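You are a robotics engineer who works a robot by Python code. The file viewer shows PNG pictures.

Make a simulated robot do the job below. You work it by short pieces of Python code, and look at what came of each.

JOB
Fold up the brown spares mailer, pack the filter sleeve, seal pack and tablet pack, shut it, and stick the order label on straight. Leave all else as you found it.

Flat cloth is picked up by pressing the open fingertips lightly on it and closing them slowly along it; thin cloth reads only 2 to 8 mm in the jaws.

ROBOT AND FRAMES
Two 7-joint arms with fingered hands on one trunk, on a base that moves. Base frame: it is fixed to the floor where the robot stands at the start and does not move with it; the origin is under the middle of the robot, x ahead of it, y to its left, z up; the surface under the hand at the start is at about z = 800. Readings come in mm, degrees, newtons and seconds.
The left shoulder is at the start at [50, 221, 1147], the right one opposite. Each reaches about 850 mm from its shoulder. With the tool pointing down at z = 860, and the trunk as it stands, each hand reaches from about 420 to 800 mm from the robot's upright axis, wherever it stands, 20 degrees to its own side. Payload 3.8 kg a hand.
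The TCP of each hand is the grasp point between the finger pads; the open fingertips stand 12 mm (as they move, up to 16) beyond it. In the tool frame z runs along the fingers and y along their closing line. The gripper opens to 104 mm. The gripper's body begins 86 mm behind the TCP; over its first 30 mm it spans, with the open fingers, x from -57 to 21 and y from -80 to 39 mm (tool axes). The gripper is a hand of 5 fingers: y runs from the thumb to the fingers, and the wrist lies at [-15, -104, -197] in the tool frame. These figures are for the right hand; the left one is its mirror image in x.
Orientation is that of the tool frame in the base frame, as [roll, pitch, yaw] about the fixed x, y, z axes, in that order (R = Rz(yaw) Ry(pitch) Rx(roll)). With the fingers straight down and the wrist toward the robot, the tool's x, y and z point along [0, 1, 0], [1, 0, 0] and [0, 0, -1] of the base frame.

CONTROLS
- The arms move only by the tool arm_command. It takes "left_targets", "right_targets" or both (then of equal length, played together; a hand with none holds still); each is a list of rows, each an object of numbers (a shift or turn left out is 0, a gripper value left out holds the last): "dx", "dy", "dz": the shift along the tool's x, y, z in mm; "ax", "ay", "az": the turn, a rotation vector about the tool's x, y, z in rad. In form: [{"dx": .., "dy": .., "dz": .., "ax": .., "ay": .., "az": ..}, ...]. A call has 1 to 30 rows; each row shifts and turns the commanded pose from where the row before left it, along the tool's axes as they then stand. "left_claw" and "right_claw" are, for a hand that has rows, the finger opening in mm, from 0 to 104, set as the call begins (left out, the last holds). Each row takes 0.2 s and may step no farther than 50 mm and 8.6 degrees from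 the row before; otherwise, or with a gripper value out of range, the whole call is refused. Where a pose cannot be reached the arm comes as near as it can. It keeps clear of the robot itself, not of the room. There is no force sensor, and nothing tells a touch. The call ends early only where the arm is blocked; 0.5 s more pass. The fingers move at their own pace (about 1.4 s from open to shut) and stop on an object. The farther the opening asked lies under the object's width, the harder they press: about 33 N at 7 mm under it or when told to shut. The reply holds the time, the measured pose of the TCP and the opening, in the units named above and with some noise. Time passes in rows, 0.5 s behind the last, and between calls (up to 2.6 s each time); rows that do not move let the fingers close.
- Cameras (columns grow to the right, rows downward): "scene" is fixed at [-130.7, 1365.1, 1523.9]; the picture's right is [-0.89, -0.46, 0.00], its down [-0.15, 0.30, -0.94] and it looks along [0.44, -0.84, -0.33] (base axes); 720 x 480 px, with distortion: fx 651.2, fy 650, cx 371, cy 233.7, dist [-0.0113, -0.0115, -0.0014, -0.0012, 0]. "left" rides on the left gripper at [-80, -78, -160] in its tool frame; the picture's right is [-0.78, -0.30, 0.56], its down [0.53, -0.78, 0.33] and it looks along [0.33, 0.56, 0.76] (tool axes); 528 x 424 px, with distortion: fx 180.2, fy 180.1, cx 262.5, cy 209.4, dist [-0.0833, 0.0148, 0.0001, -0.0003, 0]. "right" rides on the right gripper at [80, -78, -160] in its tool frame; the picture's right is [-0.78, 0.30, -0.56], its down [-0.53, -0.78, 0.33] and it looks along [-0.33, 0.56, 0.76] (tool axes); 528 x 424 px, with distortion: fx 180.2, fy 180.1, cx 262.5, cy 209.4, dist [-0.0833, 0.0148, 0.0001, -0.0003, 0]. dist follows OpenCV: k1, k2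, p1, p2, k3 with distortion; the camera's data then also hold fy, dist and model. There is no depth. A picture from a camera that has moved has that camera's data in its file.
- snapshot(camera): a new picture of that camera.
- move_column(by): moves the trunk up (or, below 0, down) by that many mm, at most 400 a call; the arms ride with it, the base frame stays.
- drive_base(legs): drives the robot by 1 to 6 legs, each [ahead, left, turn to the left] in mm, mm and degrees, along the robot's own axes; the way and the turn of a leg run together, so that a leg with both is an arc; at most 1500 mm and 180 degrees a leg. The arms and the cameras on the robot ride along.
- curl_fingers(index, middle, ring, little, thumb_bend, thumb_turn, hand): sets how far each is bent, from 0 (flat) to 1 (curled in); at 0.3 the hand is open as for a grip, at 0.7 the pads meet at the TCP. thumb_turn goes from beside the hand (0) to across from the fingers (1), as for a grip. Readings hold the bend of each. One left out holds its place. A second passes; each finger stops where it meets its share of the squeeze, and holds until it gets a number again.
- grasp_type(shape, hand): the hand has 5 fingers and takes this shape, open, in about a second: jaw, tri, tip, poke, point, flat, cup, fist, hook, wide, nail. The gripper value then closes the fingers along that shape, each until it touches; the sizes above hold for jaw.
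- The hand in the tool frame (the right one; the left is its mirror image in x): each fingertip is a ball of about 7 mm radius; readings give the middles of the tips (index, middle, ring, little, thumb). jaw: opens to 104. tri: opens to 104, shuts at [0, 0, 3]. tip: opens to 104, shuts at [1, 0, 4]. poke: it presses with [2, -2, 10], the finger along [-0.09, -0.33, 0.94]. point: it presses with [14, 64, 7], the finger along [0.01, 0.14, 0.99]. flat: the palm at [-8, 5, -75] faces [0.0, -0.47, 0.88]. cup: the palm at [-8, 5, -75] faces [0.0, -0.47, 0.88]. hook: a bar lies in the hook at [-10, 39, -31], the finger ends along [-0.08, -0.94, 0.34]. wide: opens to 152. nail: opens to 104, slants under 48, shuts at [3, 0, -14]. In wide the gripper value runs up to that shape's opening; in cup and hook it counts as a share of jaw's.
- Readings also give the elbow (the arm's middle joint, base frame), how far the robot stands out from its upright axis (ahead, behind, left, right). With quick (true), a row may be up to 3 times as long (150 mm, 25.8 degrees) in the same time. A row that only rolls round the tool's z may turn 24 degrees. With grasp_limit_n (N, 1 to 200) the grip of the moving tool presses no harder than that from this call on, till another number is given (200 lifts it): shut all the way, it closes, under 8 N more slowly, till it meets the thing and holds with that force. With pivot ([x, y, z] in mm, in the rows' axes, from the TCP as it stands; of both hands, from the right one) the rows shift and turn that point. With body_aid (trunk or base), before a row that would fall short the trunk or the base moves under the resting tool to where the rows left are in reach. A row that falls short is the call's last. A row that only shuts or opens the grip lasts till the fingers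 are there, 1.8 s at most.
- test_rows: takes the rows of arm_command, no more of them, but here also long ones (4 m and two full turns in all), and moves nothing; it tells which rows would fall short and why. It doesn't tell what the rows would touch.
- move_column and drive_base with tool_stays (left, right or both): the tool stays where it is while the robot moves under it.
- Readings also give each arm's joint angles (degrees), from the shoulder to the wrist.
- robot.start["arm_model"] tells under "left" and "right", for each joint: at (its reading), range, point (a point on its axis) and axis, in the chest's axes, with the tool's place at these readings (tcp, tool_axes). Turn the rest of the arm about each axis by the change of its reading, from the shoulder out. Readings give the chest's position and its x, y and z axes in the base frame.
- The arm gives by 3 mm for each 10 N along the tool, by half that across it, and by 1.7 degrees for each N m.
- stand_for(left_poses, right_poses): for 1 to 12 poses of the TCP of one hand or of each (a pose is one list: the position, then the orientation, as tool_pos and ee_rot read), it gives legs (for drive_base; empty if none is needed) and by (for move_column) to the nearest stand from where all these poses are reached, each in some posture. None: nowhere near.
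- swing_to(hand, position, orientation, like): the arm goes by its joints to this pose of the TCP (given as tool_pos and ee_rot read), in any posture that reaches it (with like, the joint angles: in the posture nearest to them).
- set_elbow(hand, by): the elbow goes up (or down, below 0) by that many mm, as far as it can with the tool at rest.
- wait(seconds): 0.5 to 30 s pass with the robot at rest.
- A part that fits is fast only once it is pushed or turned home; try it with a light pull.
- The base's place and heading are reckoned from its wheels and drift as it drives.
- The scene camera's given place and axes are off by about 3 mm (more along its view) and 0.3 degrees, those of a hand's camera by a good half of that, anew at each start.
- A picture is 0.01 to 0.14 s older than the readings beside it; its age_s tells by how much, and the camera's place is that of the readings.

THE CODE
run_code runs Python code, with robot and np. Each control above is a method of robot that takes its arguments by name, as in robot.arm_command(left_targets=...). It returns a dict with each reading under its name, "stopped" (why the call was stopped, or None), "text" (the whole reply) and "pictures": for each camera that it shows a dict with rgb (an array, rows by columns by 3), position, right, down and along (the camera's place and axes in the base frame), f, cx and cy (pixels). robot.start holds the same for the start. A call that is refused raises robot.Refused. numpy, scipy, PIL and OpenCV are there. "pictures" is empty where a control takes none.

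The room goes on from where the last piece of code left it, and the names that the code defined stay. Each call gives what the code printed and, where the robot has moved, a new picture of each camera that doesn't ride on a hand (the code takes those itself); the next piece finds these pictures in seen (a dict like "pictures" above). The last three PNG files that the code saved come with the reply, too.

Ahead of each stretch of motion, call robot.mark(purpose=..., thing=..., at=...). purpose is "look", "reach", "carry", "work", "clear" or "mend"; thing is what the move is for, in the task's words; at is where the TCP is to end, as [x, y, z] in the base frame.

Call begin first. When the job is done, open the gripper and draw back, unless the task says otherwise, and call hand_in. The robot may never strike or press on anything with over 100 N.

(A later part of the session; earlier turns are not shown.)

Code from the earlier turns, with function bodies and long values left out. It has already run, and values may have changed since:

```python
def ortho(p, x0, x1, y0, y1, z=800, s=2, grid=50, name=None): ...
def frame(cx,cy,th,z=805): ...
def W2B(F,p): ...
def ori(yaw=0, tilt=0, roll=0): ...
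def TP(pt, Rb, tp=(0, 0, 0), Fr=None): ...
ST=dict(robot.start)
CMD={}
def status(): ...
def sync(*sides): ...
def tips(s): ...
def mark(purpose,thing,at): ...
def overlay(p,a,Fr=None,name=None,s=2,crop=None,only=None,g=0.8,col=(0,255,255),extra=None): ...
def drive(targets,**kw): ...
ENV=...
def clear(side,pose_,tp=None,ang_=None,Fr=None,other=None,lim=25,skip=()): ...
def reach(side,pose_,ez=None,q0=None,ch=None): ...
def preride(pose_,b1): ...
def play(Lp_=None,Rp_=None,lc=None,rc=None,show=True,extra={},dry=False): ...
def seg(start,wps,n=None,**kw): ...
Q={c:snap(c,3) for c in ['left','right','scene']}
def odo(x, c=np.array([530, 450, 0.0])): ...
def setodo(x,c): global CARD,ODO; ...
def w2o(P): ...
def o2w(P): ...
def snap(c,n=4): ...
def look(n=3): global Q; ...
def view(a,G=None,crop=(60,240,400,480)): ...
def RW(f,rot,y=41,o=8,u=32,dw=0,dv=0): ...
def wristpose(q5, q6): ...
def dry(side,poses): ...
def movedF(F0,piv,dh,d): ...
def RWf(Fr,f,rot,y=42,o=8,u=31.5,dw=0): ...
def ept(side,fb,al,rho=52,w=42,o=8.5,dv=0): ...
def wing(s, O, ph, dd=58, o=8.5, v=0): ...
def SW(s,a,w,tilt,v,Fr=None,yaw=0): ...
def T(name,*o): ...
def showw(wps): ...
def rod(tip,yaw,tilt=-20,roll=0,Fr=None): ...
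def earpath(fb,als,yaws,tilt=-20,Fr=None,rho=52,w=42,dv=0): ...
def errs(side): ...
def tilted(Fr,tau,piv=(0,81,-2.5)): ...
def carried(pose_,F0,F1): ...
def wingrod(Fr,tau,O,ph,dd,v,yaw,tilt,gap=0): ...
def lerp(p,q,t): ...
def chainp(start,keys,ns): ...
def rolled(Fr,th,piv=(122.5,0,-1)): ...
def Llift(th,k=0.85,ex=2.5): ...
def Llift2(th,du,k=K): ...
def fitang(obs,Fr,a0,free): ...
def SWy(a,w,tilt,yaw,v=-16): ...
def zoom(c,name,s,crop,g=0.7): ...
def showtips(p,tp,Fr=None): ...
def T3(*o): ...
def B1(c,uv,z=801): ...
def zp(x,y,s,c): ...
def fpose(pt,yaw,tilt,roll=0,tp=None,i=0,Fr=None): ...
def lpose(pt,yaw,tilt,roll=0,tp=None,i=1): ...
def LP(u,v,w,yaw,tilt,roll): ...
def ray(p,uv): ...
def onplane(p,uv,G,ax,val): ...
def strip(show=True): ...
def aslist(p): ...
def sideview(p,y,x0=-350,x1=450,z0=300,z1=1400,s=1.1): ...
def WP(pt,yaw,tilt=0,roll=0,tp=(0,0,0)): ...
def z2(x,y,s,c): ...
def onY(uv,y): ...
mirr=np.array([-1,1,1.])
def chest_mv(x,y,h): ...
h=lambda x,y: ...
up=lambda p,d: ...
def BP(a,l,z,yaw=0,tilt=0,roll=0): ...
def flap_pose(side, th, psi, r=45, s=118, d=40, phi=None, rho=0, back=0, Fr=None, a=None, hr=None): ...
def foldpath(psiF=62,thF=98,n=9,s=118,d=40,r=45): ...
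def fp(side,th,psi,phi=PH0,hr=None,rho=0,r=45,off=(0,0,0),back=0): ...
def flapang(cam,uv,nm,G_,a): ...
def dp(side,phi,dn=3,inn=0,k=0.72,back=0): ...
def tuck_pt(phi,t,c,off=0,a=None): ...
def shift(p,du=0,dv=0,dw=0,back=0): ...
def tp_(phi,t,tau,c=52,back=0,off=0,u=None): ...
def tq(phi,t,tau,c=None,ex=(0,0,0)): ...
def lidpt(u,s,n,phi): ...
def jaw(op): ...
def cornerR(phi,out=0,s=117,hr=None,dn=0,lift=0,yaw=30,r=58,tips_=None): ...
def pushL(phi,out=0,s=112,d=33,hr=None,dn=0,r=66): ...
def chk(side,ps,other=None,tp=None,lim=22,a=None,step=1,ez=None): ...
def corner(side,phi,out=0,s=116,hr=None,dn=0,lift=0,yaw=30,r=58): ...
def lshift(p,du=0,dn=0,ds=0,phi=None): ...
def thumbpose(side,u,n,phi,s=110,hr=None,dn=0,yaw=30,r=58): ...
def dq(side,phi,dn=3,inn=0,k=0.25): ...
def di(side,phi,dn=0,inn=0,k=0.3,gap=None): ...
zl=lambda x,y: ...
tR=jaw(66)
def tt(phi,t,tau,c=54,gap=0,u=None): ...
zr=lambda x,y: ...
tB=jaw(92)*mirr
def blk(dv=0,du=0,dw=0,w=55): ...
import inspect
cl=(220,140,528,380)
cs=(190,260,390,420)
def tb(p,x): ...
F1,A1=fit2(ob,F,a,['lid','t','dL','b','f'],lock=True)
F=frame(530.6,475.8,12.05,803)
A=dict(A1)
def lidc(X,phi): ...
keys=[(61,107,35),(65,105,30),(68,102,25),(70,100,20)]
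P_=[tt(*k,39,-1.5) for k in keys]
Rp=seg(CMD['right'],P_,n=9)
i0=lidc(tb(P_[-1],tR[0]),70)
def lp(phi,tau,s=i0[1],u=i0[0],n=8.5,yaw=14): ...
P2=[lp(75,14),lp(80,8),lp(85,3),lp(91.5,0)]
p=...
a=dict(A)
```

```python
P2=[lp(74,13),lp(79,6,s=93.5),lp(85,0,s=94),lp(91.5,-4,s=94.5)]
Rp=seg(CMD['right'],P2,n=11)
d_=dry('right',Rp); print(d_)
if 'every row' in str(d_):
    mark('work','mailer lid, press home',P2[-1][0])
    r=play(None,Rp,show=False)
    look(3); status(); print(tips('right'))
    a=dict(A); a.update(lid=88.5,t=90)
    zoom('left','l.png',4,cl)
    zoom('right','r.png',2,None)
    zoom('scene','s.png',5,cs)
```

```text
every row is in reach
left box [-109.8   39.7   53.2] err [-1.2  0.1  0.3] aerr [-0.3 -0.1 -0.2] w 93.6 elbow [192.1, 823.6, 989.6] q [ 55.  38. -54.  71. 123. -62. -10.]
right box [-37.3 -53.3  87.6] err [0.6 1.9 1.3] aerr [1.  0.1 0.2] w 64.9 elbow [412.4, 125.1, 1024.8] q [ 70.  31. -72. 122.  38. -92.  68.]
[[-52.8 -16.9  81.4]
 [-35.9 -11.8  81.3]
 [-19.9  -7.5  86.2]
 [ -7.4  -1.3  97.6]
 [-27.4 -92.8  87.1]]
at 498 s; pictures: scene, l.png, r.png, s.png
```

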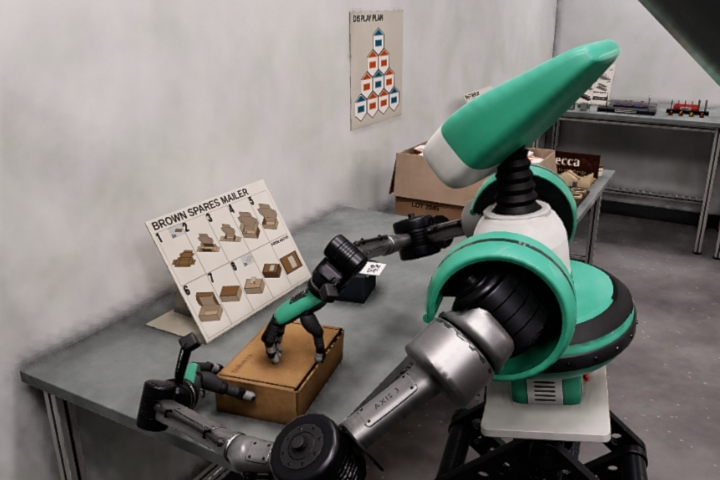

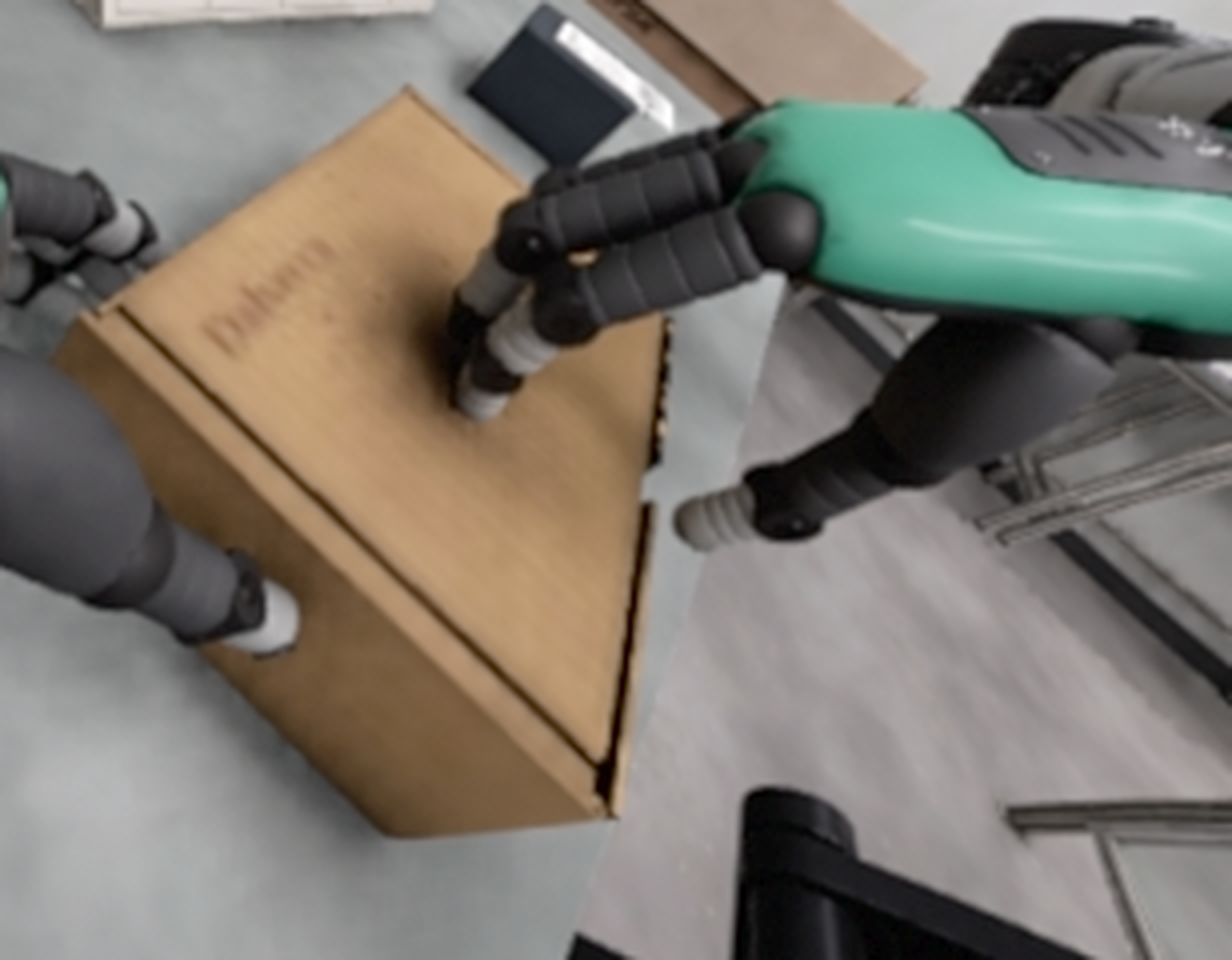

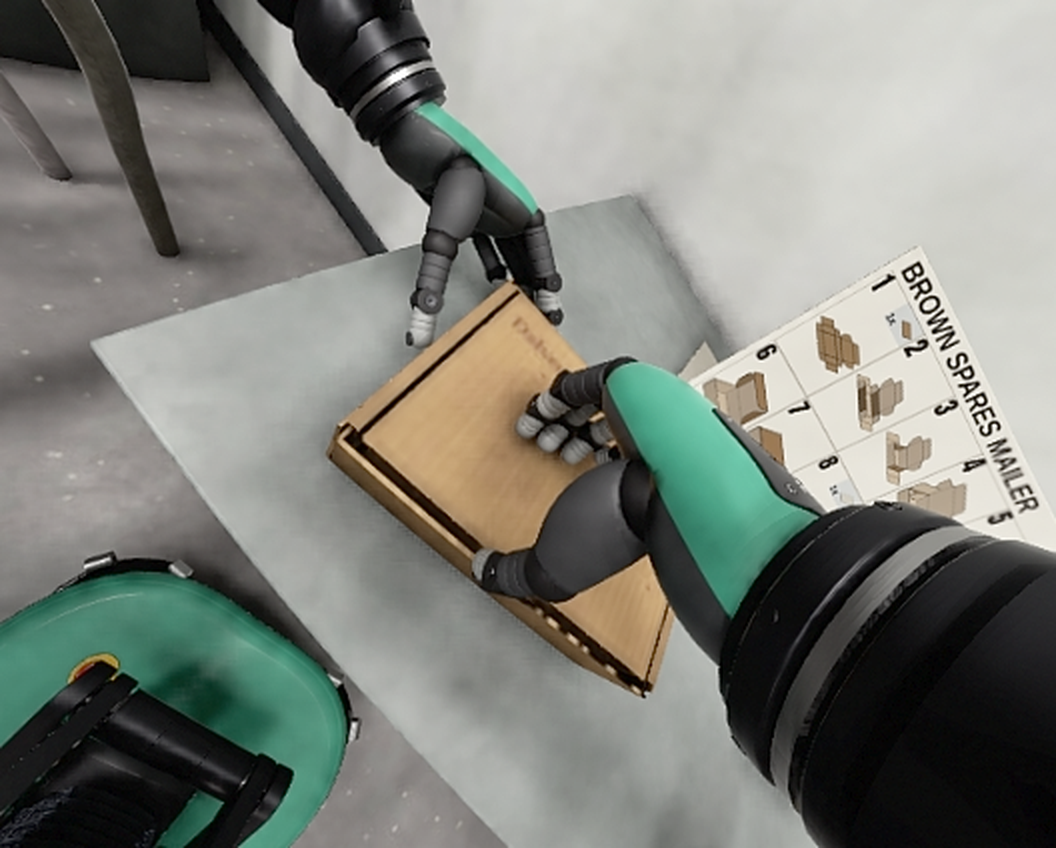

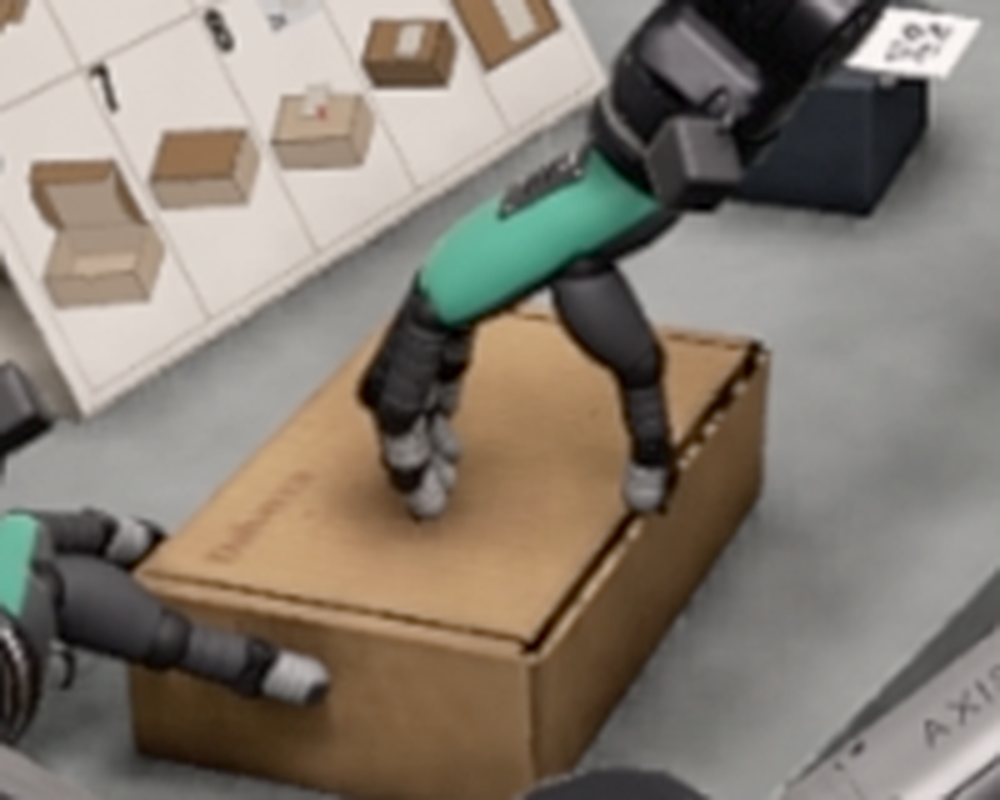

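```python
p0=CMD['right']
Rp=[up(p0,-1),up(p0,-2),up(p0,-2),up(p0,2),up(p0,8),up(p0,16)]
mark('work','mailer lid, press home',Rp[2][0])
r=play(None,Rp[:3],show=False); status(); print(tips('right')[:2])
look(2); zoom('left','l0.png',4,cl)
mark('clear','mailer lid',Rp[-1][0])
r=play(None,Rp[3:],show=False)
look(4); status(); print(tips('right')[:2])
zoom('left','l.png',4,cl)
zoom('scene','s.png',5,cs)
```

```text
left box [-109.7   39.7   53.2] err [-1.1  0.1  0.3] aerr [-0.3 -0.1 -0.2] w 93.6 elbow [192.1, 823.6, 989.6] q [ 55.  38. -54.  71. 123. -62. -10.]
right box [-36.4 -53.4  85.2] err [1.5 1.8 0.9] aerr [1.  0.1 0.2] w 65.0 elbow [411.1, 121.2, 1019.3] q [ 69.  31. -73. 122.  37. -92.  68.]
[[-51.9 -17.   79. ]
 [-35.  -11.9  78.9]]
left box [-109.8   39.8   53.2] err [-1.2  0.2  0.3] aerr [-0.3 -0.1 -0.2] w 93.6 elbow [192.1, 823.6, 989.6] q [ 55.  38. -54.  71. 123. -62. -10.]
right box [-36.2 -55.1 102.3] err [ 1.8  0.1 -0. ] aerr [0.4 0.2 0. ] w 65.1 elbow [412.2, 126.0, 1026.5] q [ 70.  31. -71. 122.  40. -94.  67.]
[[-51.6 -18.7  95.8]
 [-34.7 -13.7  95.6]]
at 500 s; pictures: scene, l0.png, l.png, s.png
```

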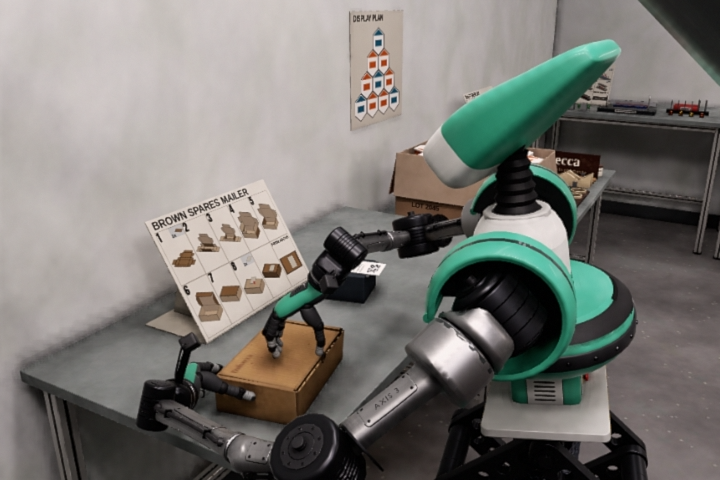

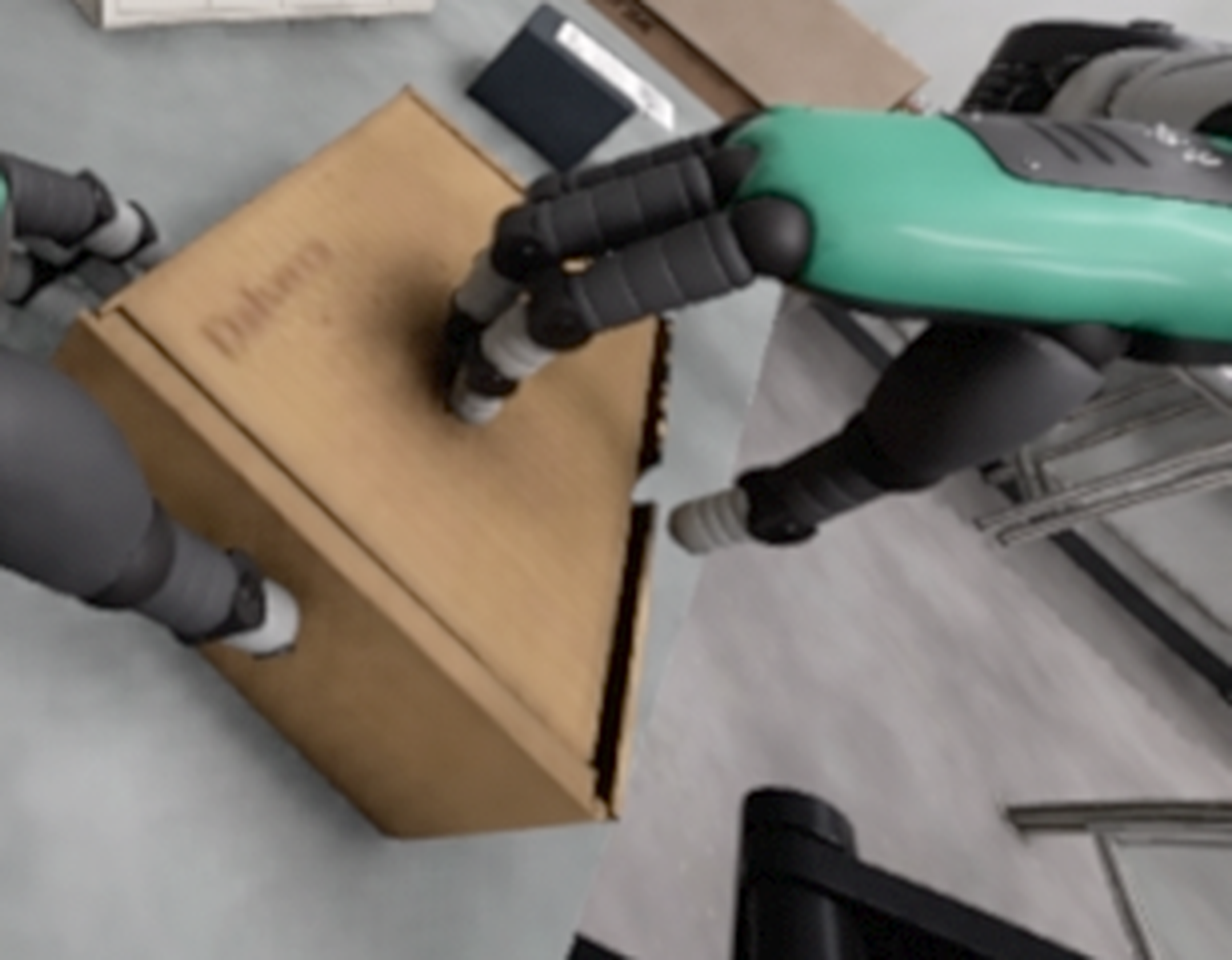

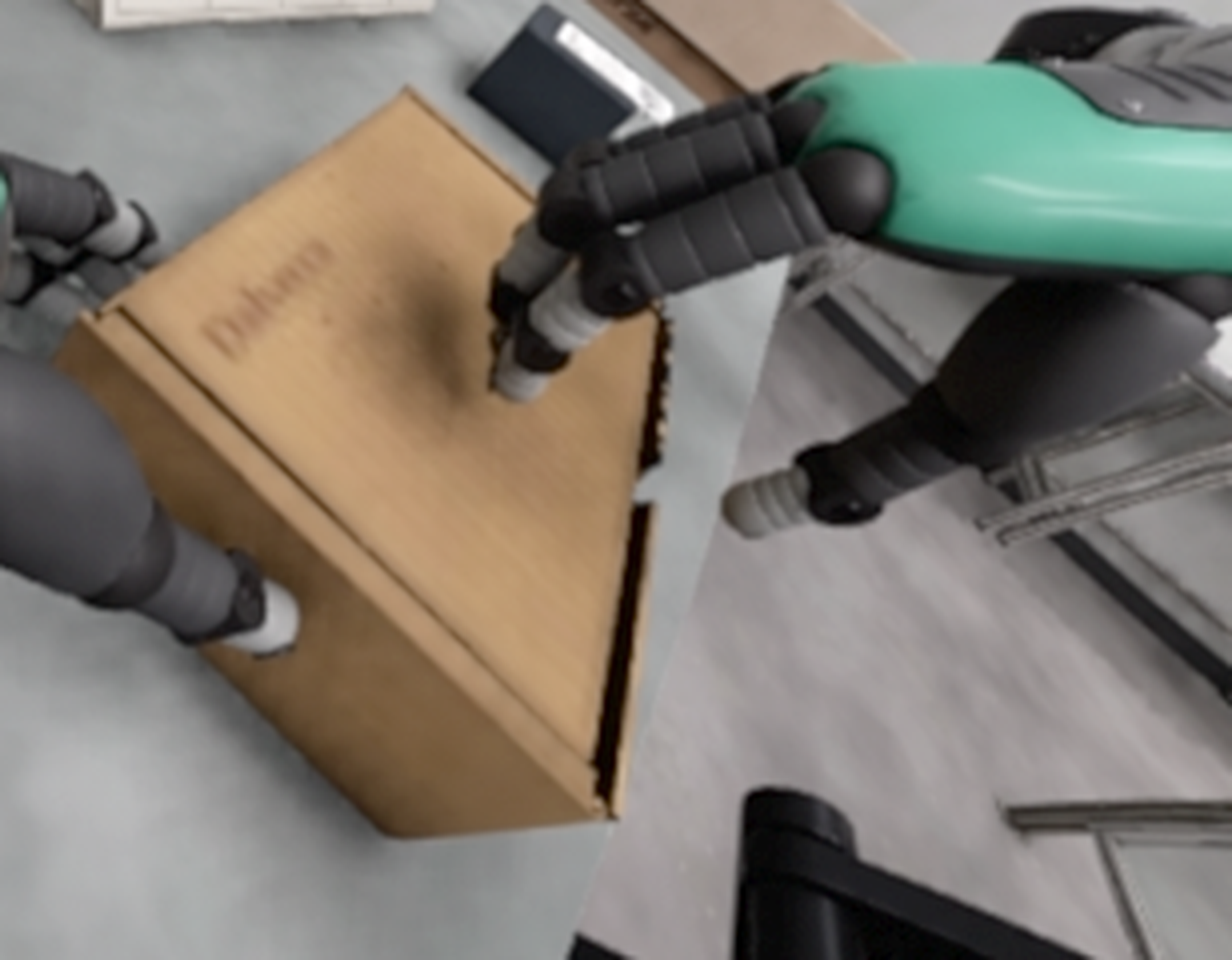

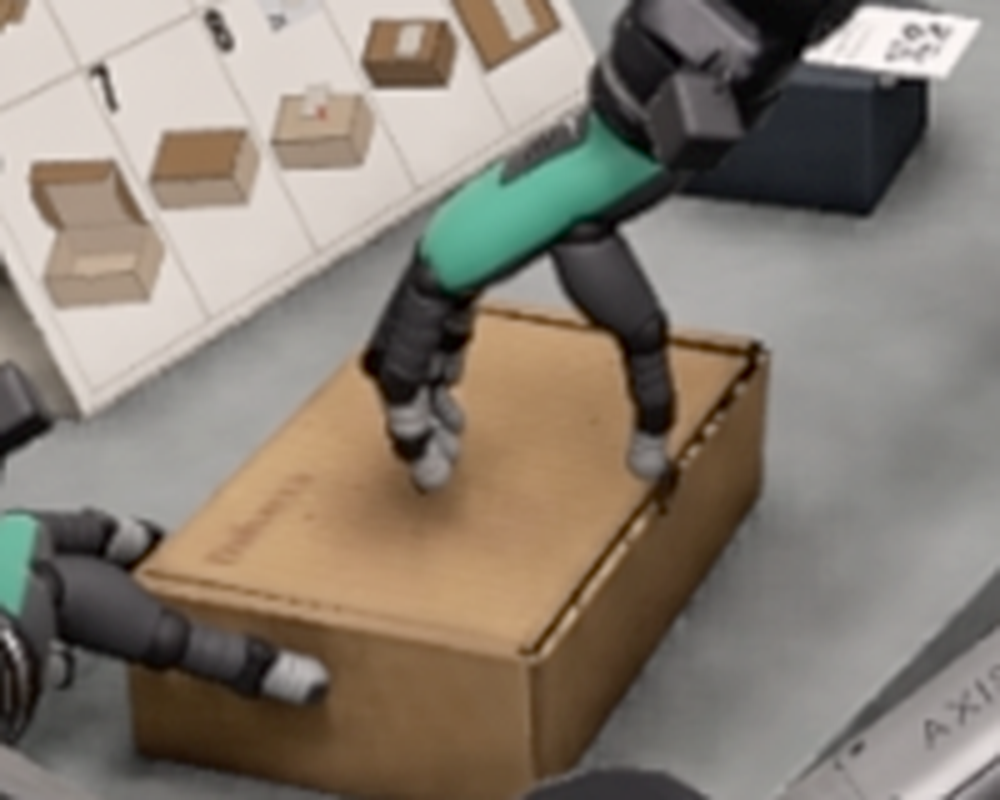

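```python
look(12)
zoom('scene','s.png',10,(235,235,315,300),1.0)
zoom('scene','s2.png',10,(320,245,400,310),0.8)
zoom('right','r.png',2,None)
print(ENV.keys() if isinstance(ENV,dict) else ENV)
```

```text
dict_keys(['disp', 'label', 'carton', 'table', 'ntable', 'wall'])
at 500 s; pictures: s.png, s2.png, r.png
```

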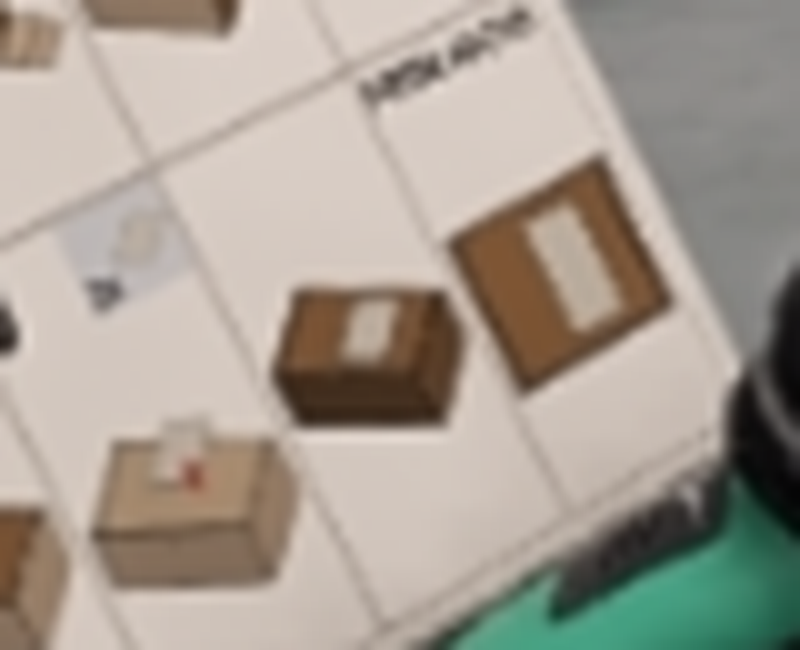

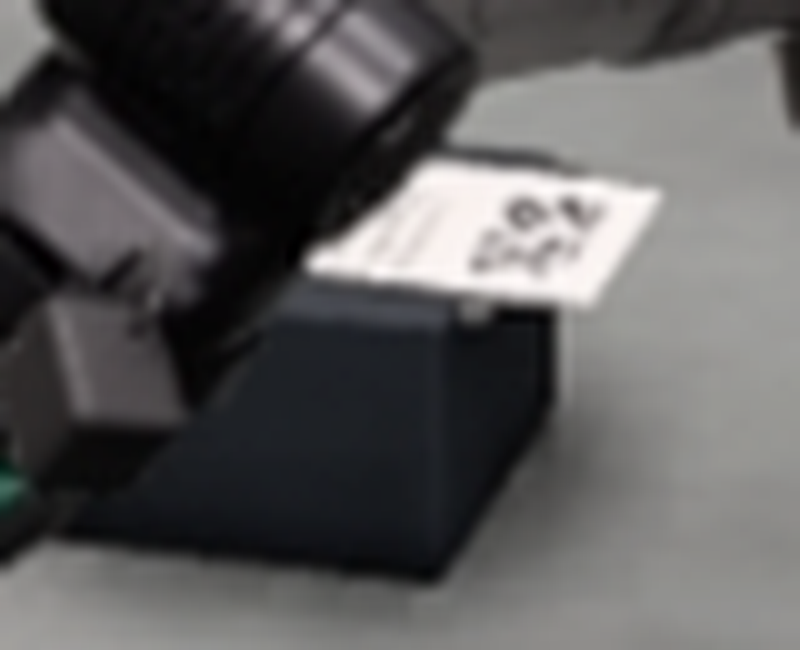

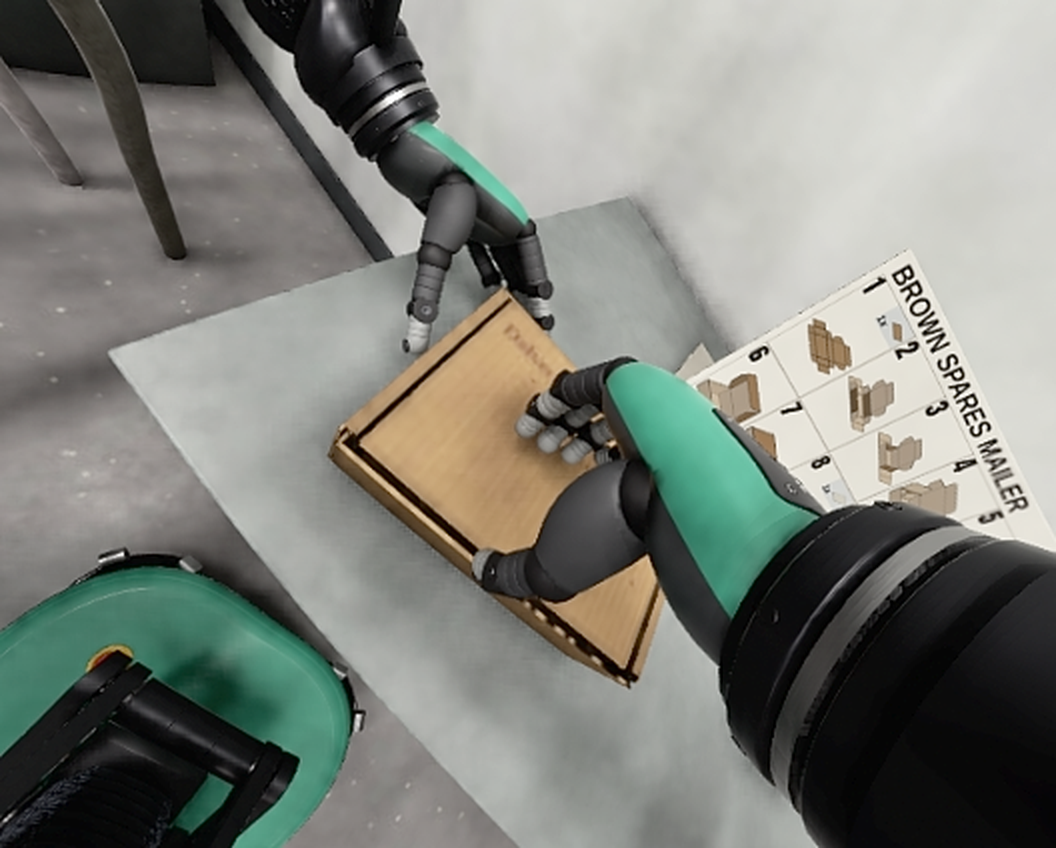

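```python
for k,v in ENV.items(): print(k,v)
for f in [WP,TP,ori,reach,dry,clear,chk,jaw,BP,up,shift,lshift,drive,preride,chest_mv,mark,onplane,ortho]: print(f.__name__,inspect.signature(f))
print([k for k in ST.keys()])
for k in ST:
    if 'stand' in k or 'out' in k or 'chest' in k or 'base' in k: print(k,ST[k])
print(r['text'][:2500])
```

```text
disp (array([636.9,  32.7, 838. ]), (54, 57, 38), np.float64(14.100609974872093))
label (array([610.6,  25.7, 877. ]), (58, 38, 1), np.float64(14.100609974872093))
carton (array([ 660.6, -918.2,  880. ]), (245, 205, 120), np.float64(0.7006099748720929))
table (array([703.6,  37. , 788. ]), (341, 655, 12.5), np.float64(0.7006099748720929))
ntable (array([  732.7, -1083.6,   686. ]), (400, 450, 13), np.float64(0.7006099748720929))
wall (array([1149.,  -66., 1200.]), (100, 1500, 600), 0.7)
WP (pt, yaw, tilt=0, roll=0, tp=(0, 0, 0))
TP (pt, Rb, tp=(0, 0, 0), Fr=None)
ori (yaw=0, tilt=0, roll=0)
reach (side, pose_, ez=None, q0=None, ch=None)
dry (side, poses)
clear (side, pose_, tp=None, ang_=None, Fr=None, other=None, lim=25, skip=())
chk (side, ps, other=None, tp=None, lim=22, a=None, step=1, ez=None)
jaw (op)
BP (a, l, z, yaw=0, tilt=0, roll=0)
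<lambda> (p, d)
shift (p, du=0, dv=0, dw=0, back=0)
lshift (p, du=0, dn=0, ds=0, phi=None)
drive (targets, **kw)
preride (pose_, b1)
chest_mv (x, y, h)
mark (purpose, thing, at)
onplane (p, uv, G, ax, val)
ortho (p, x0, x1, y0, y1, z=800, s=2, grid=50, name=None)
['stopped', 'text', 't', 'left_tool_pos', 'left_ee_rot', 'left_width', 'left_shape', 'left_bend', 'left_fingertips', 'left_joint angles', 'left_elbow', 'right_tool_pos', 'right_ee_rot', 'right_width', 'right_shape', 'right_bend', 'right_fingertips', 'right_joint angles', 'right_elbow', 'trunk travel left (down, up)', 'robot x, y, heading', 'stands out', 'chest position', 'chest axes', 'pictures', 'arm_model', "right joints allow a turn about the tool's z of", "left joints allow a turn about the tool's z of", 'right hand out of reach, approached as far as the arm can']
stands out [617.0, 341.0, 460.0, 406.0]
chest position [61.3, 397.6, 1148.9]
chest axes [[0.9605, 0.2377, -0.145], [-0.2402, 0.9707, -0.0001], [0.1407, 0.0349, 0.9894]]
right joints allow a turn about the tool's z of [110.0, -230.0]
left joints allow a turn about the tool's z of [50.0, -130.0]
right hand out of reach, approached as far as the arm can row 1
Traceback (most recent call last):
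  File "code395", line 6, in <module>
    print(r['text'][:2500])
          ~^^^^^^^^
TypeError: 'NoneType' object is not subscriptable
at 500 s; pictures: none, as the robot has not moved
```

```python
Lc=np.array([609.75,25.4,877.5]); Lh=15.1
eL=np.array([np.cos(np.radians(Lh)),np.sin(np.radians(Lh)),0])
pin=Lc-eL*(58-11)+[0,0,2]
def tst(side,p):
    try: return dry(side,[p])
    except Exception as e: return 'ERR '+str(e)[:200]
for tau in (55,62,68):
    p=WP(pin,Lh,tau); wr=p[0]+p[1]@[-15,-104,-197]; cam=p[0]+p[1]@[80,-78,-160]
    print(tau,'wrist',wr,'cam',cam)
    for ez in (900,950,1000,1050): print('  ',ez,reach('right',p,ez))
for tau in (55,62,72):
    p=TP((19,-48,100),ori(0,tau),(0,0,0),F); wr=p[0]+p[1]@[-15,-104,-197]; cam=p[0]+p[1]@[80,-78,-160]
    print(tau,p[0],'wrist',wr,'cam',cam)
    for ez in (900,950,1000,1050): print('  ',ez,reach('right',p,ez))
```

```text
55 wrist [354.9 -58.9 907.3] cam [373.8  44.6 907.4]
   900 q [  84  112 -125  113  -97  -48  172] e 3/2 el [ 134. -100. 1148.]
   950 q [  80  111 -122  113  -96  -50  172] e 3/2 el [ 140. -101. 1154.]
   1000 q [  76  110 -119  113  -95  -52  172] e 3/2 el [ 147. -101. 1160.]
   1050 q [  70  109 -115  113  -94  -53  172] e 3/2 el [ 155. -100. 1166.]
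62 wrist [353.2 -59.4 880.2] cam [371.8  44.1 885.7]
   900 q [  81  106 -127  109  -96  -62  172] e 3/2 el [ 161. -101. 1144.]
   950 q [  76  105 -124  109  -95  -63  172] e 3/2 el [ 167. -101. 1148.]
   1000 q [  71  105 -119  109  -94  -65  172] e 3/2 el [ 174. -100. 1153.]
   1050 q [  64  104 -114  109  -93  -66  172] e 3/2 el [ 180.  -99. 1158.]
68 wrist [354.3 -59.1 856.9] cam [372.1  44.1 867.1]
   900 q [  81  101 -132  105  -95  -72  172] e 3/2 el [ 184.  -99. 1135.]
   950 q [  75  100 -127  105  -94  -74  172] e 3/2 el [ 189.  -99. 1139.]
   1000 q [  69  100 -121  105  -93  -75  172] e 3/2 el [ 195.  -98. 1142.]
   1050 q [  61   99 -114  105  -92  -76  172] e 3/2 el [ 201.  -97. 1146.]
55 [487.6 447.2 903. ] wrist [274.6 386.4 930.8] cam [299.  488.7 930.9]
   900 q [ 20  37 -67 131 -64 -76  80] e 0/0 el [250.  59. 901.]
   950 q [ 45  41 -89 131 -55 -91  89] e 0/0 el [331.  63. 950.]
   1000 q [  65   39 -107  131  -46 -102   98] e 0/0 el [ 385.   84. 1000.]
   1050 q [  81   33 -121  131  -35 -110  108] e 0/0 el [ 420.  116. 1050.]
62 [487.6 447.2 903. ] wrist [272.9 386.  903.7] cam [297.  488.3 909.2]
   900 q [ 20  37 -69 127 -74 -75  87] e 0/0 el [248.  58. 901.]
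   950 q [ 46  40 -93 127 -63 -92  94] e 0/0 el [334.  66. 950.]
   1000 q [  66   37 -112  127  -53 -105  101] e 0/0 el [ 389.   93. 1000.]
   1050 q [  82   29 -126  127  -41 -115  111] e 0/0 el [ 424.  133. 1050.]
72 [487.6 447.2 903. ] wrist [276.1 386.7 865. ] cam [298.5 488.6 878.3]
   900 q [ 21  37 -72 120 -87 -77  96] e 0/0 el [252.  60. 901.]
   950 q [ 48  38 -99 120 -74 -96  99] e 0/0 el [340.  75. 950.]
   1000 q [  68   33 -118  120  -61 -110  105] e 0/0 el [ 396.  111. 1000.]
   1050 q [  74   30 -125  120  -56 -115  109] e 0/0 el [ 411.  129. 1019.]
at 500 s; pictures: none, as the robot has not moved
```

```python
p=WP(pin,Lh,62)
for q0 in ([20,37,-69,127,-74,-75,87],[0,60,-60,110,-100,-40,120],[-20,60,-30,110,-120,-40,120],[0,60,-30,110,60,40,-30],[-30,50,0,110,0,30,0]):
    for ez in (850,900,950,1000):
        print(q0,ez,reach('right',p,ez,q0=np.array(q0,float)))
print(robot.stand_for(right_poses=[list(p[0])+list(__import__('scipy').spatial.transform.Rotation.from_matrix(p[1]).as_euler('xyz',degrees=True))])['text'][:600])
```

```text
[20, 37, -69, 127, -74, -75, 87] 850 q [  85  107 -131  109  -97  -61  172] e 3/2 el [ 155. -101. 1139.]
[20, 37, -69, 127, -74, -75, 87] 900 q [  81  106 -127  109  -96  -62  172] e 3/2 el [ 161. -101. 1144.]
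[20, 37, -69, 127, -74, -75, 87] 950 q [  76  105 -124  109  -95  -63  172] e 3/2 el [ 167. -101. 1148.]
[20, 37, -69, 127, -74, -75, 87] 1000 q [  71  105 -119  109  -94  -65  172] e 3/2 el [ 174. -100. 1153.]
[0, 60, -60, 110, -100, -40, 120] 850 q [  85  107 -131  109  -97  -61  172] e 3/2 el [ 155. -101. 1139.]
[0, 60, -60, 110, -100, -40, 120] 900 q [  81  106 -127  109  -96  -62  172] e 3/2 el [ 161. -101. 1144.]
[0, 60, -60, 110, -100, -40, 120] 950 q [  76  105 -124  109  -95  -63  172] e 3/2 el [ 167. -101. 1148.]
[0, 60, -60, 110, -100, -40, 120] 1000 q [  71  105 -119  109  -94  -65  172] e 3/2 el [ 174. -100. 1153.]
[-20, 60, -30, 110, -120, -40, 120] 850 q [  85  107 -131  109  -97  -61  172] e 3/2 el [ 155. -101. 1139.]
[-20, 60, -30, 110, -120, -40, 120] 900 q [  81  106 -127  109  -96  -62  172] e 3/2 el [ 161. -101. 1144.]
[-20, 60, -30, 110, -120, -40, 120] 950 q [  76  105 -124  109  -95  -63  172] e 3/2 el [ 167. -101. 1148.]
[-20, 60, -30, 110, -120, -40, 120] 1000 q [  71  105 -119  109  -94  -65  172] e 3/2 el [ 174. -100. 1153.]
[0, 60, -30, 110, 60, 40, -30] 850 q [ 140  147 -144  107    5   29   42] e 0/0 el [ 39. -14. 969.]
[0, 60, -30, 110, 60, 40, -30] 900 q [ 140  147 -144  107    5   29   42] e 0/0 el [ 39. -14. 969.]
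[0, 60, -30, 110, 60, 40, -30] 950 q [ 140  147 -144  107    5   29   42] e 0/0 el [ 39. -14. 969.]
[0, 60, -30, 110, 60, 40, -30] 1000 q [ 134  140 -146  107   26   31   27] e 0/0 el [  47.  -41. 1001.]
[-30, 50, 0, 110, 0, 30, 0] 850 q [ -3  -2  59 107 -77  57  96] e 0/0 el [117. 168. 853.]
[-30, 50, 0, 110, 0, 30, 0] 900 q [-25  16  43 107 -43  35  78] e 0/0 el [ 48.  64. 901.]
[-30, 50, 0, 110, 0, 30, 0] 950 q [-36  29  37 107  -8  29  53] e 0/0 el [ 37.   4. 950.]
[-30, 50, 0, 110, 0, 30, 0] 1000 q [-46  40  34 107  25  31  27] e 0/0 el [  47.  -41. 1000.]
legs: []
by: 0.0
at 500 s; pictures: scene
```

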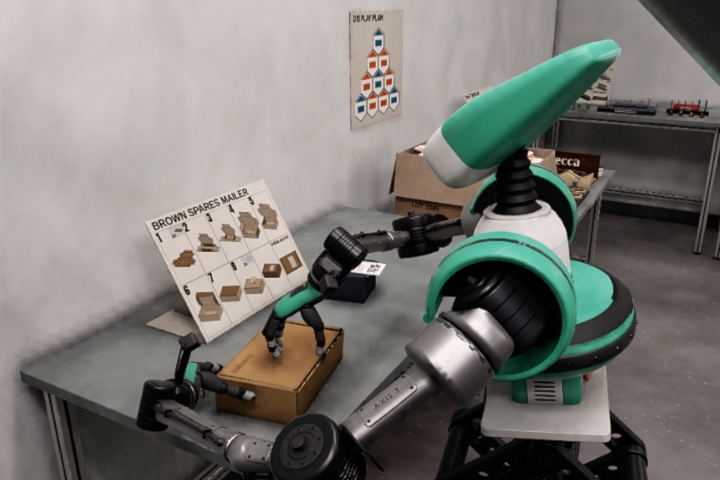

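```python
p0=CMD['right']
pre=WP(pin-eL*70+[0,0,8],Lh,62)
mid=WP(np.array([470,250,965]),22,35)
pg=WP(pin,Lh,62)
pl=TP((19,-48,150),ori(0,62),(0,0,0),F)
path=seg(p0,[up(p0,30),mid,pre,pg],n=16)
print(dry('right',path))
back=seg(pg,[WP(pin-eL*40+[0,0,80],Lh,62),pl],n=12)
print(dry('right',path+back))
for (dxb,dyb,dh) in [(-150,-150,0),(-100,-150,0),(-100,-200,0),(-60,-120,-10),(0,0,-25),(-80,-80,-12)]:
    hh=np.radians(13.9); x=49.2+dxb*np.cos(hh)-dyb*np.sin(hh); y=395.5+dxb*np.sin(hh)+dyb*np.cos(hh)
    ch=chest_mv(x,y,13.9+dh)
    print((dxb,dyb,dh))
    for ez in (950,1020):
        print('   pick',reach('right',pg,ez,q0=np.array([30,45,-70,110,-70,-50,90.]),ch=ch))
        print('   lay ',reach('right',TP((19,-48,100),ori(0,62),(0,0,0),F),ez,q0=np.array([45,40,-90,120,-60,-90,94.]),ch=ch))
```

```text
right hand would fall short: row 4, 5, 6, 7, 8, 9, 10, 11, 12, 13, 14 (row 4: joint 4 at its end (1 is at the shoulder); short by 26.0 mm an
right hand would fall short: row 4, 5, 6, 7, 8, 9, 10, 11, 12, 13, 14, 25, 26, 27, 28 (row 4: joint 4 at its end (1 is at the shoulder); sho
(-150, -150, 0)
   pick q [ -9  49  -6 108 -93 -24 137] e 0/0 el [  68. -209.  950.]
   lay  q [ 57   7 -85  84 -51 -80  96] e 0/0 el [258.  60. 950.]
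   pick q [  2  68 -27 108 -80 -42 139] e 0/0 el [ 119. -244. 1020.]
   lay  q [  75    5 -106   84  -32  -91  109] e 0/0 el [ 300.   79. 1020.]
(-100, -150, 0)
   pick q [ -23   44    5  116 -102  -22  142] e 0/0 el [  61. -196.  950.]
   lay  q [ 57   9 -91  93 -50 -89  95] e 0/0 el [309.  62. 950.]
   pick q [-22  65  -6 116 -86 -41 140] e 0/0 el [ 117. -242. 1020.]
   lay  q [  75    5 -109   93  -32 -100  107] e 0/0 el [ 350.   88. 1020.]
(-100, -200, 0)
   pick q [-19  47  -5 120 -88 -29 126] e 0/0 el [  91. -246.  950.]
   lay  q [ 57  -1 -91  83 -50 -89  95] e 0/0 el [307.  62. 950.]
   pick q [ -8  68 -25 120 -77 -49 130] e 0/0 el [ 159. -286. 1020.]
   lay  q [  75   -4 -109   83  -29  -99  108] e 0/0 el [ 345.   86. 1020.]
(-60, -120, -10)
   pick q [ -15   48   -4  114 -112  -20  153] e 0/0 el [  51. -172.  951.]
   lay  q [ 58   6 -98  97 -51 -89  95] e 0/0 el [307.  62. 950.]
   pick q [ -6  68 -22 114 -91 -38 146] e 0/0 el [ 101. -219. 1020.]
   lay  q [  76    1 -113   97  -33 -100  107] e 0/0 el [ 350.   88. 1020.]
(0, 0, -25)
   pick q [  71   73 -103   98  -97  -46  172] e 2/1 el [ 101. -116. 1085.]
   lay  q [  57   19 -101  114  -56  -79   96] e 0/0 el [250.  61. 950.]
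   pick q [  81   72 -115   98  -94  -49  172] e 2/1 el [ 110. -117. 1097.]
   lay  q [  76   13 -117  114  -44  -92  108] e 0/0 el [ 309.   80. 1020.]
(-80, -80, -12)
   pick q [  -5   50   -8  105 -123  -18  168] e 0/0 el [  42. -143.  951.]
   lay  q [ 57  11 -95  99 -52 -82  96] e 0/0 el [270.  60. 950.]
   pick q [  8  68 -32 105 -96 -35 156] e 0/0 el [  83. -186. 1020.]
   lay  q [  76    7 -111   99  -36  -94  108] e 0/0 el [ 316.   81. 1020.]
at 500 s; pictures: scene
```

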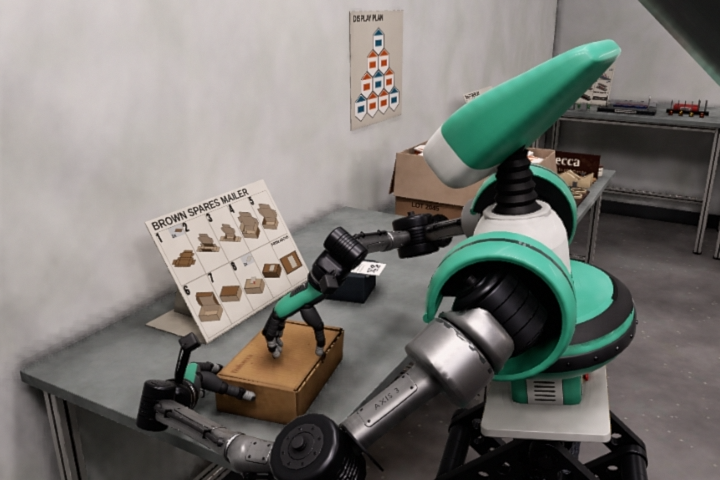

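```python
A.update(lid=90.3,t=85,b=91.2,f=86,dL=88,dR=88)
F=frame(528.0,475.2,12.0,803)
print(np.round(F['R'].T@CMD['left'][1],2))
hh=np.radians(13.9); dxb,dyb=-115,-205
B1=(49.2+dxb*np.cos(hh)-dyb*np.sin(hh),395.5+dxb*np.sin(hh)+dyb*np.cos(hh),13.9); print(B1, ST['robot x, y, heading'])
ch1=chest_mv(*B1)
tLc=jaw(0)*mirr
print(tLc)
for yaw,tilt in ((-30,0),(-45,0),(-60,0),(-45,10),(-45,-10)):
    p=TP((19,42,75),ori(yaw,tilt),(0,0,10),F)
    print(yaw,tilt,[reach('left',p,ez,ch=ch1) for ez in (1000,1080)])
Lhov=TP((-55,0,165),ori(-45,0),(0,0,10),F)
print(reach('left',Lhov,1050,ch=ch1))
Lpre=preride(Lhov,B1); print(W2B(F,Lpre[0]), reach('left',Lpre,1050))
l1=shift(CMD['left'],-10,10,8); l2=shift(CMD['left'],-40,28,45)
Lp=seg(CMD['left'],[l1,l2,Lpre]); print(len(Lp))
print(dry('left',Lp))
chk('left',Lp,tp=tB,a=A)
```

```text
[[-0.4  0.5  0.7]
 [ 0.2  0.8 -0.5]
 [-0.9 -0.  -0.5]]
(np.float64(-13.185646673652876), np.float64(168.87689639158555), 13.9) [49.2, 395.2, 13.9]
[[ -6.   7.   4.]
 [ 11.   7.   4.]
 [ 27.   8.   0.]
 [ 42.  10. -12.]
 [ -0.  -8.   3.]]
-30 0 ['q [ 60  30 -40  81  53 -71  -2] e 0/0 el [ 167.  575. 1000.]', 'q [ 81  41 -74  81  72 -55   7] e 0/0 el [ 166.  617. 1080.]']
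-45 0 ['q [ 61  27 -36  74  61 -74 -23] e 0/0 el [ 177.  564. 1000.]', 'q [ 81  39 -73  74  86 -57 -18] e 0/0 el [ 173.  611. 1080.]']
-60 0 ['q [ 62  20 -27  64  62 -83 -44] e 0/0 el [ 196.  539. 1001.]', 'q [ 82  35 -71  64  97 -63 -41] e 0/0 el [ 188.  597. 1080.]']
-45 10 ['q [ 58  36 -40  80  72 -60 -24] e 0/0 el [ 144.  595. 1000.]', 'q [ 80  46 -76  80  93 -43 -21] e 0/0 el [ 145.  632. 1080.]']
-45 -10 ['q [ 63  15 -26  65  45 -88 -28] e 0/0 el [ 211.  515. 1001.]', 'q [ 82  31 -69  65  80 -69 -18] e 0/0 el [ 203.  580. 1080.]']
q [ 68  44 -38  85  77 -80 -20] e 0/0 el [ 134.  630. 1050.]
[-263.4  108.1  175. ] q [ 68  44 -38  85  77 -80 -20] e 0/0 el [ 196.  856. 1050.]
13
every row is in reach
1 [-119.   52.   61.] [ 57  38 -54  68 124 -63 -10] 0 el [-411. -251.  191.] fL:thumb 22 | b:index 9,middle 12,ring 18 | bL:thumb 18 | lid:index 12 | dL:index 21 | sL:thumb 16 | rL:thumb 19
2 [-139.   64.   86.] [ 60  39 -53  66 125 -67 -10] 0 el [-414. -245.  203.] 
3 [-154.   72.  102.] [ 63  39 -53  65 123 -69 -10] 0 el [-418. -241.  215.] 
4 [-166.   76.  109.] [ 65  41 -54  67 120 -69 -10] 0 el [-424. -240.  226.] 
5 [-177.   80.  117.] [ 67  43 -55  69 116 -70 -11] 0 el [-430. -239.  236.] 
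6 [-189.   83.  125.] [ 70  44 -56  71 113 -70 -12] 0 el [-435. -239.  246.] 
7 [-200.   87.  133.] [ 72  45 -56  73 109 -70 -13] 0 el [-440. -240.  256.] 
8 [-212.   91.  140.] [ 74  47 -57  75 106 -70 -14] 0 el [-445. -241.  264.] 
9 [-223.   95.  148.] [ 76  48 -58  77 102 -70 -15] 0 el [-450. -243.  272.] 
10 [-235.   99.  156.] [ 77  49 -59  79  99 -70 -16] 0 el [-454. -245.  280.] 
11 [-246.  102.  163.] [ 79  50 -59  81  95 -70 -17] 0 el [-458. -248.  286.] 
12 [-258.  106.  171.] [ 80  52 -60  84  91 -70 -18] 0 el [-463. -251.  292.] 
13 [-263.  108.  175.] [ 81  52 -60  85  89 -70 -19] 0 el [-465. -253.  295.]
at 500 s; pictures: scene
```

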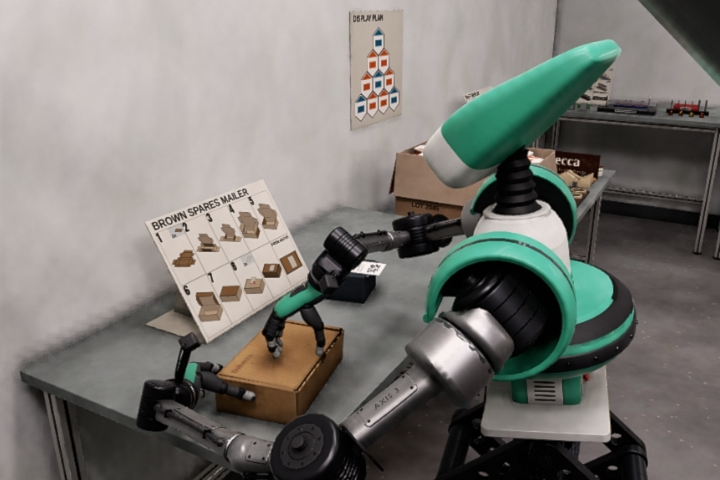

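```python
dxb,dyb=-135,-205
B1=(49.2+dxb*np.cos(hh)-dyb*np.sin(hh),395.5+dxb*np.sin(hh)+dyb*np.cos(hh),13.9); ch1=chest_mv(*B1)
p=TP((19,42,75),ori(-40,5),(0,0,10),F); print([reach('left',p,ez,ch=ch1) for ez in (1000,1080)])
p=TP((19,-48,100),ori(0,62),(0,0,0),F); print([reach('right',p,ez,q0=np.array([45,40,-90,120,-60,-90,94.]),ch=ch1) for ez in (950,1020)])
Lhov=TP((-55,-10,165),ori(-40,5),(0,0,10),F)
Lpre=preride(Lhov,B1); print(W2B(F,Lpre[0]), reach('left',Lpre,1050))
Lp=seg(CMD['left'],[l1,l2,Lpre])
R1=TP((10,-25,130),ori(5,5),(0,0,0),F)
Rp=seg(CMD['right'],[up(CMD['right'],15),R1],n=len(Lp))
dl,dr=dry('left',Lp),dry('right',Rp); print(dl,dr)
chk('right',Rp,tp=tR,a=A,step=3)
```

```text
['q [ 61  28 -37  74  61 -67 -20] e 0/0 el [ 153.  565. 1000.]', 'q [ 81  40 -74  74  85 -49 -14] e 0/0 el [ 151.  608. 1080.]']
['q [ 56  -4 -87  76 -52 -83  96] e 0/0 el [269.  59. 950.]', 'q [  75   -6 -107   76  -29  -93  109] e 0/0 el [ 309.   80. 1020.]']
[-264.6  117.4  175. ] q [ 66  48 -40  88  77 -72 -16] e 0/0 el [ 181.  865. 1050.]
every row is in reach every row is in reach
1 [-38. -53. 106.] [ 71  30 -70 122  41 -95  67] 0 el [ 314. -181.  227.] lid:middle 20,index 20
4 [-31. -49. 119.] [ 72  31 -69 123  41 -96  68] 0 el [ 318. -181.  232.] 
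7 [-17. -40. 123.] [ 72  34 -69 125  38 -96  69] 0 el [ 330. -186.  234.] 
10 [ -2. -32. 127.] [ 71  36 -69 127  36 -96  71] 0 el [ 341. -192.  235.] 
13 [ 10. -25. 130.] [ 71  38 -69 128  34 -95  73] 0 el [ 350. -197.  237.]
at 500 s; pictures: scene
```

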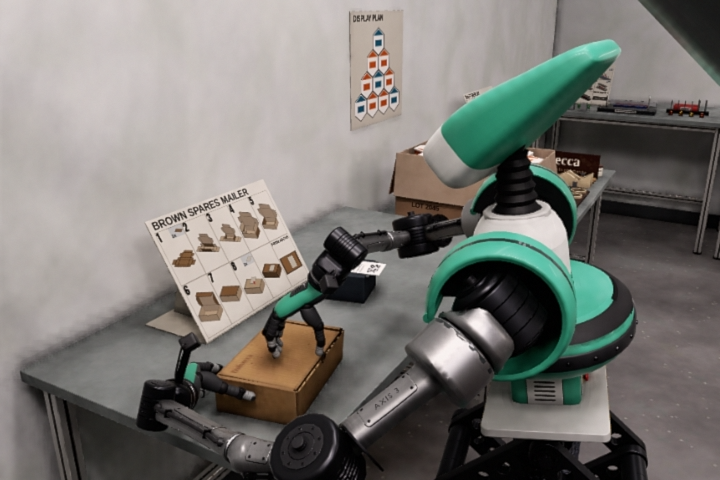

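```python
mark('clear','shut mailer',Lpre[0])
play(Lp,Rp,rc=40,show=False); status()
look(3); S0=Q['scene']; L0=Q['left']; R0=Q['right']
mark('reach','order label',pin)
drive([B1]); sync(); status()
print(ST['robot x, y, heading'])
look(6)
zoom('left','l.png',2,None); zoom('right','r.png',2,None)
```

```text
left box [-262.6  117.9  172.7] err [ 2.   0.5 -2.3] aerr [ 0.3 -0.1 -0.2] w 93.6 elbow [170.1, 884.6, 1095.4] q [ 78.  54. -59.  88.  87. -62. -14.]
right box [ 10.3 -25.8 129.3] err [ 0.3 -0.8 -0.7] aerr [-0.1  0.3  0.2] w 40.5 elbow [407.5, 88.9, 1041.7] q [ 71.  39. -69. 128.  34. -95.  73.]
legs [[-135.0, -204.7, 0.0]]
now [-35.9, 167.7, 13.6]
left box [-54.  -14.7 174.1] err [0. 0. 0.] aerr [0. 0. 0.] w 93.6 elbow [86.9, 652.8, 1092.3] q [ 78.  54. -59.  88.  87. -63. -14.]
right box [ 217.  -159.3  129.1] err [0. 0. 0.] aerr [0. 0. 0.] w 40.5 elbow [317.3, -139.8, 1040.5] q [ 71.  39. -69. 128.  33. -95.  73.]
[-35.9, 167.7, 13.6]
at 505 s; pictures: scene, l.png, r.png
```

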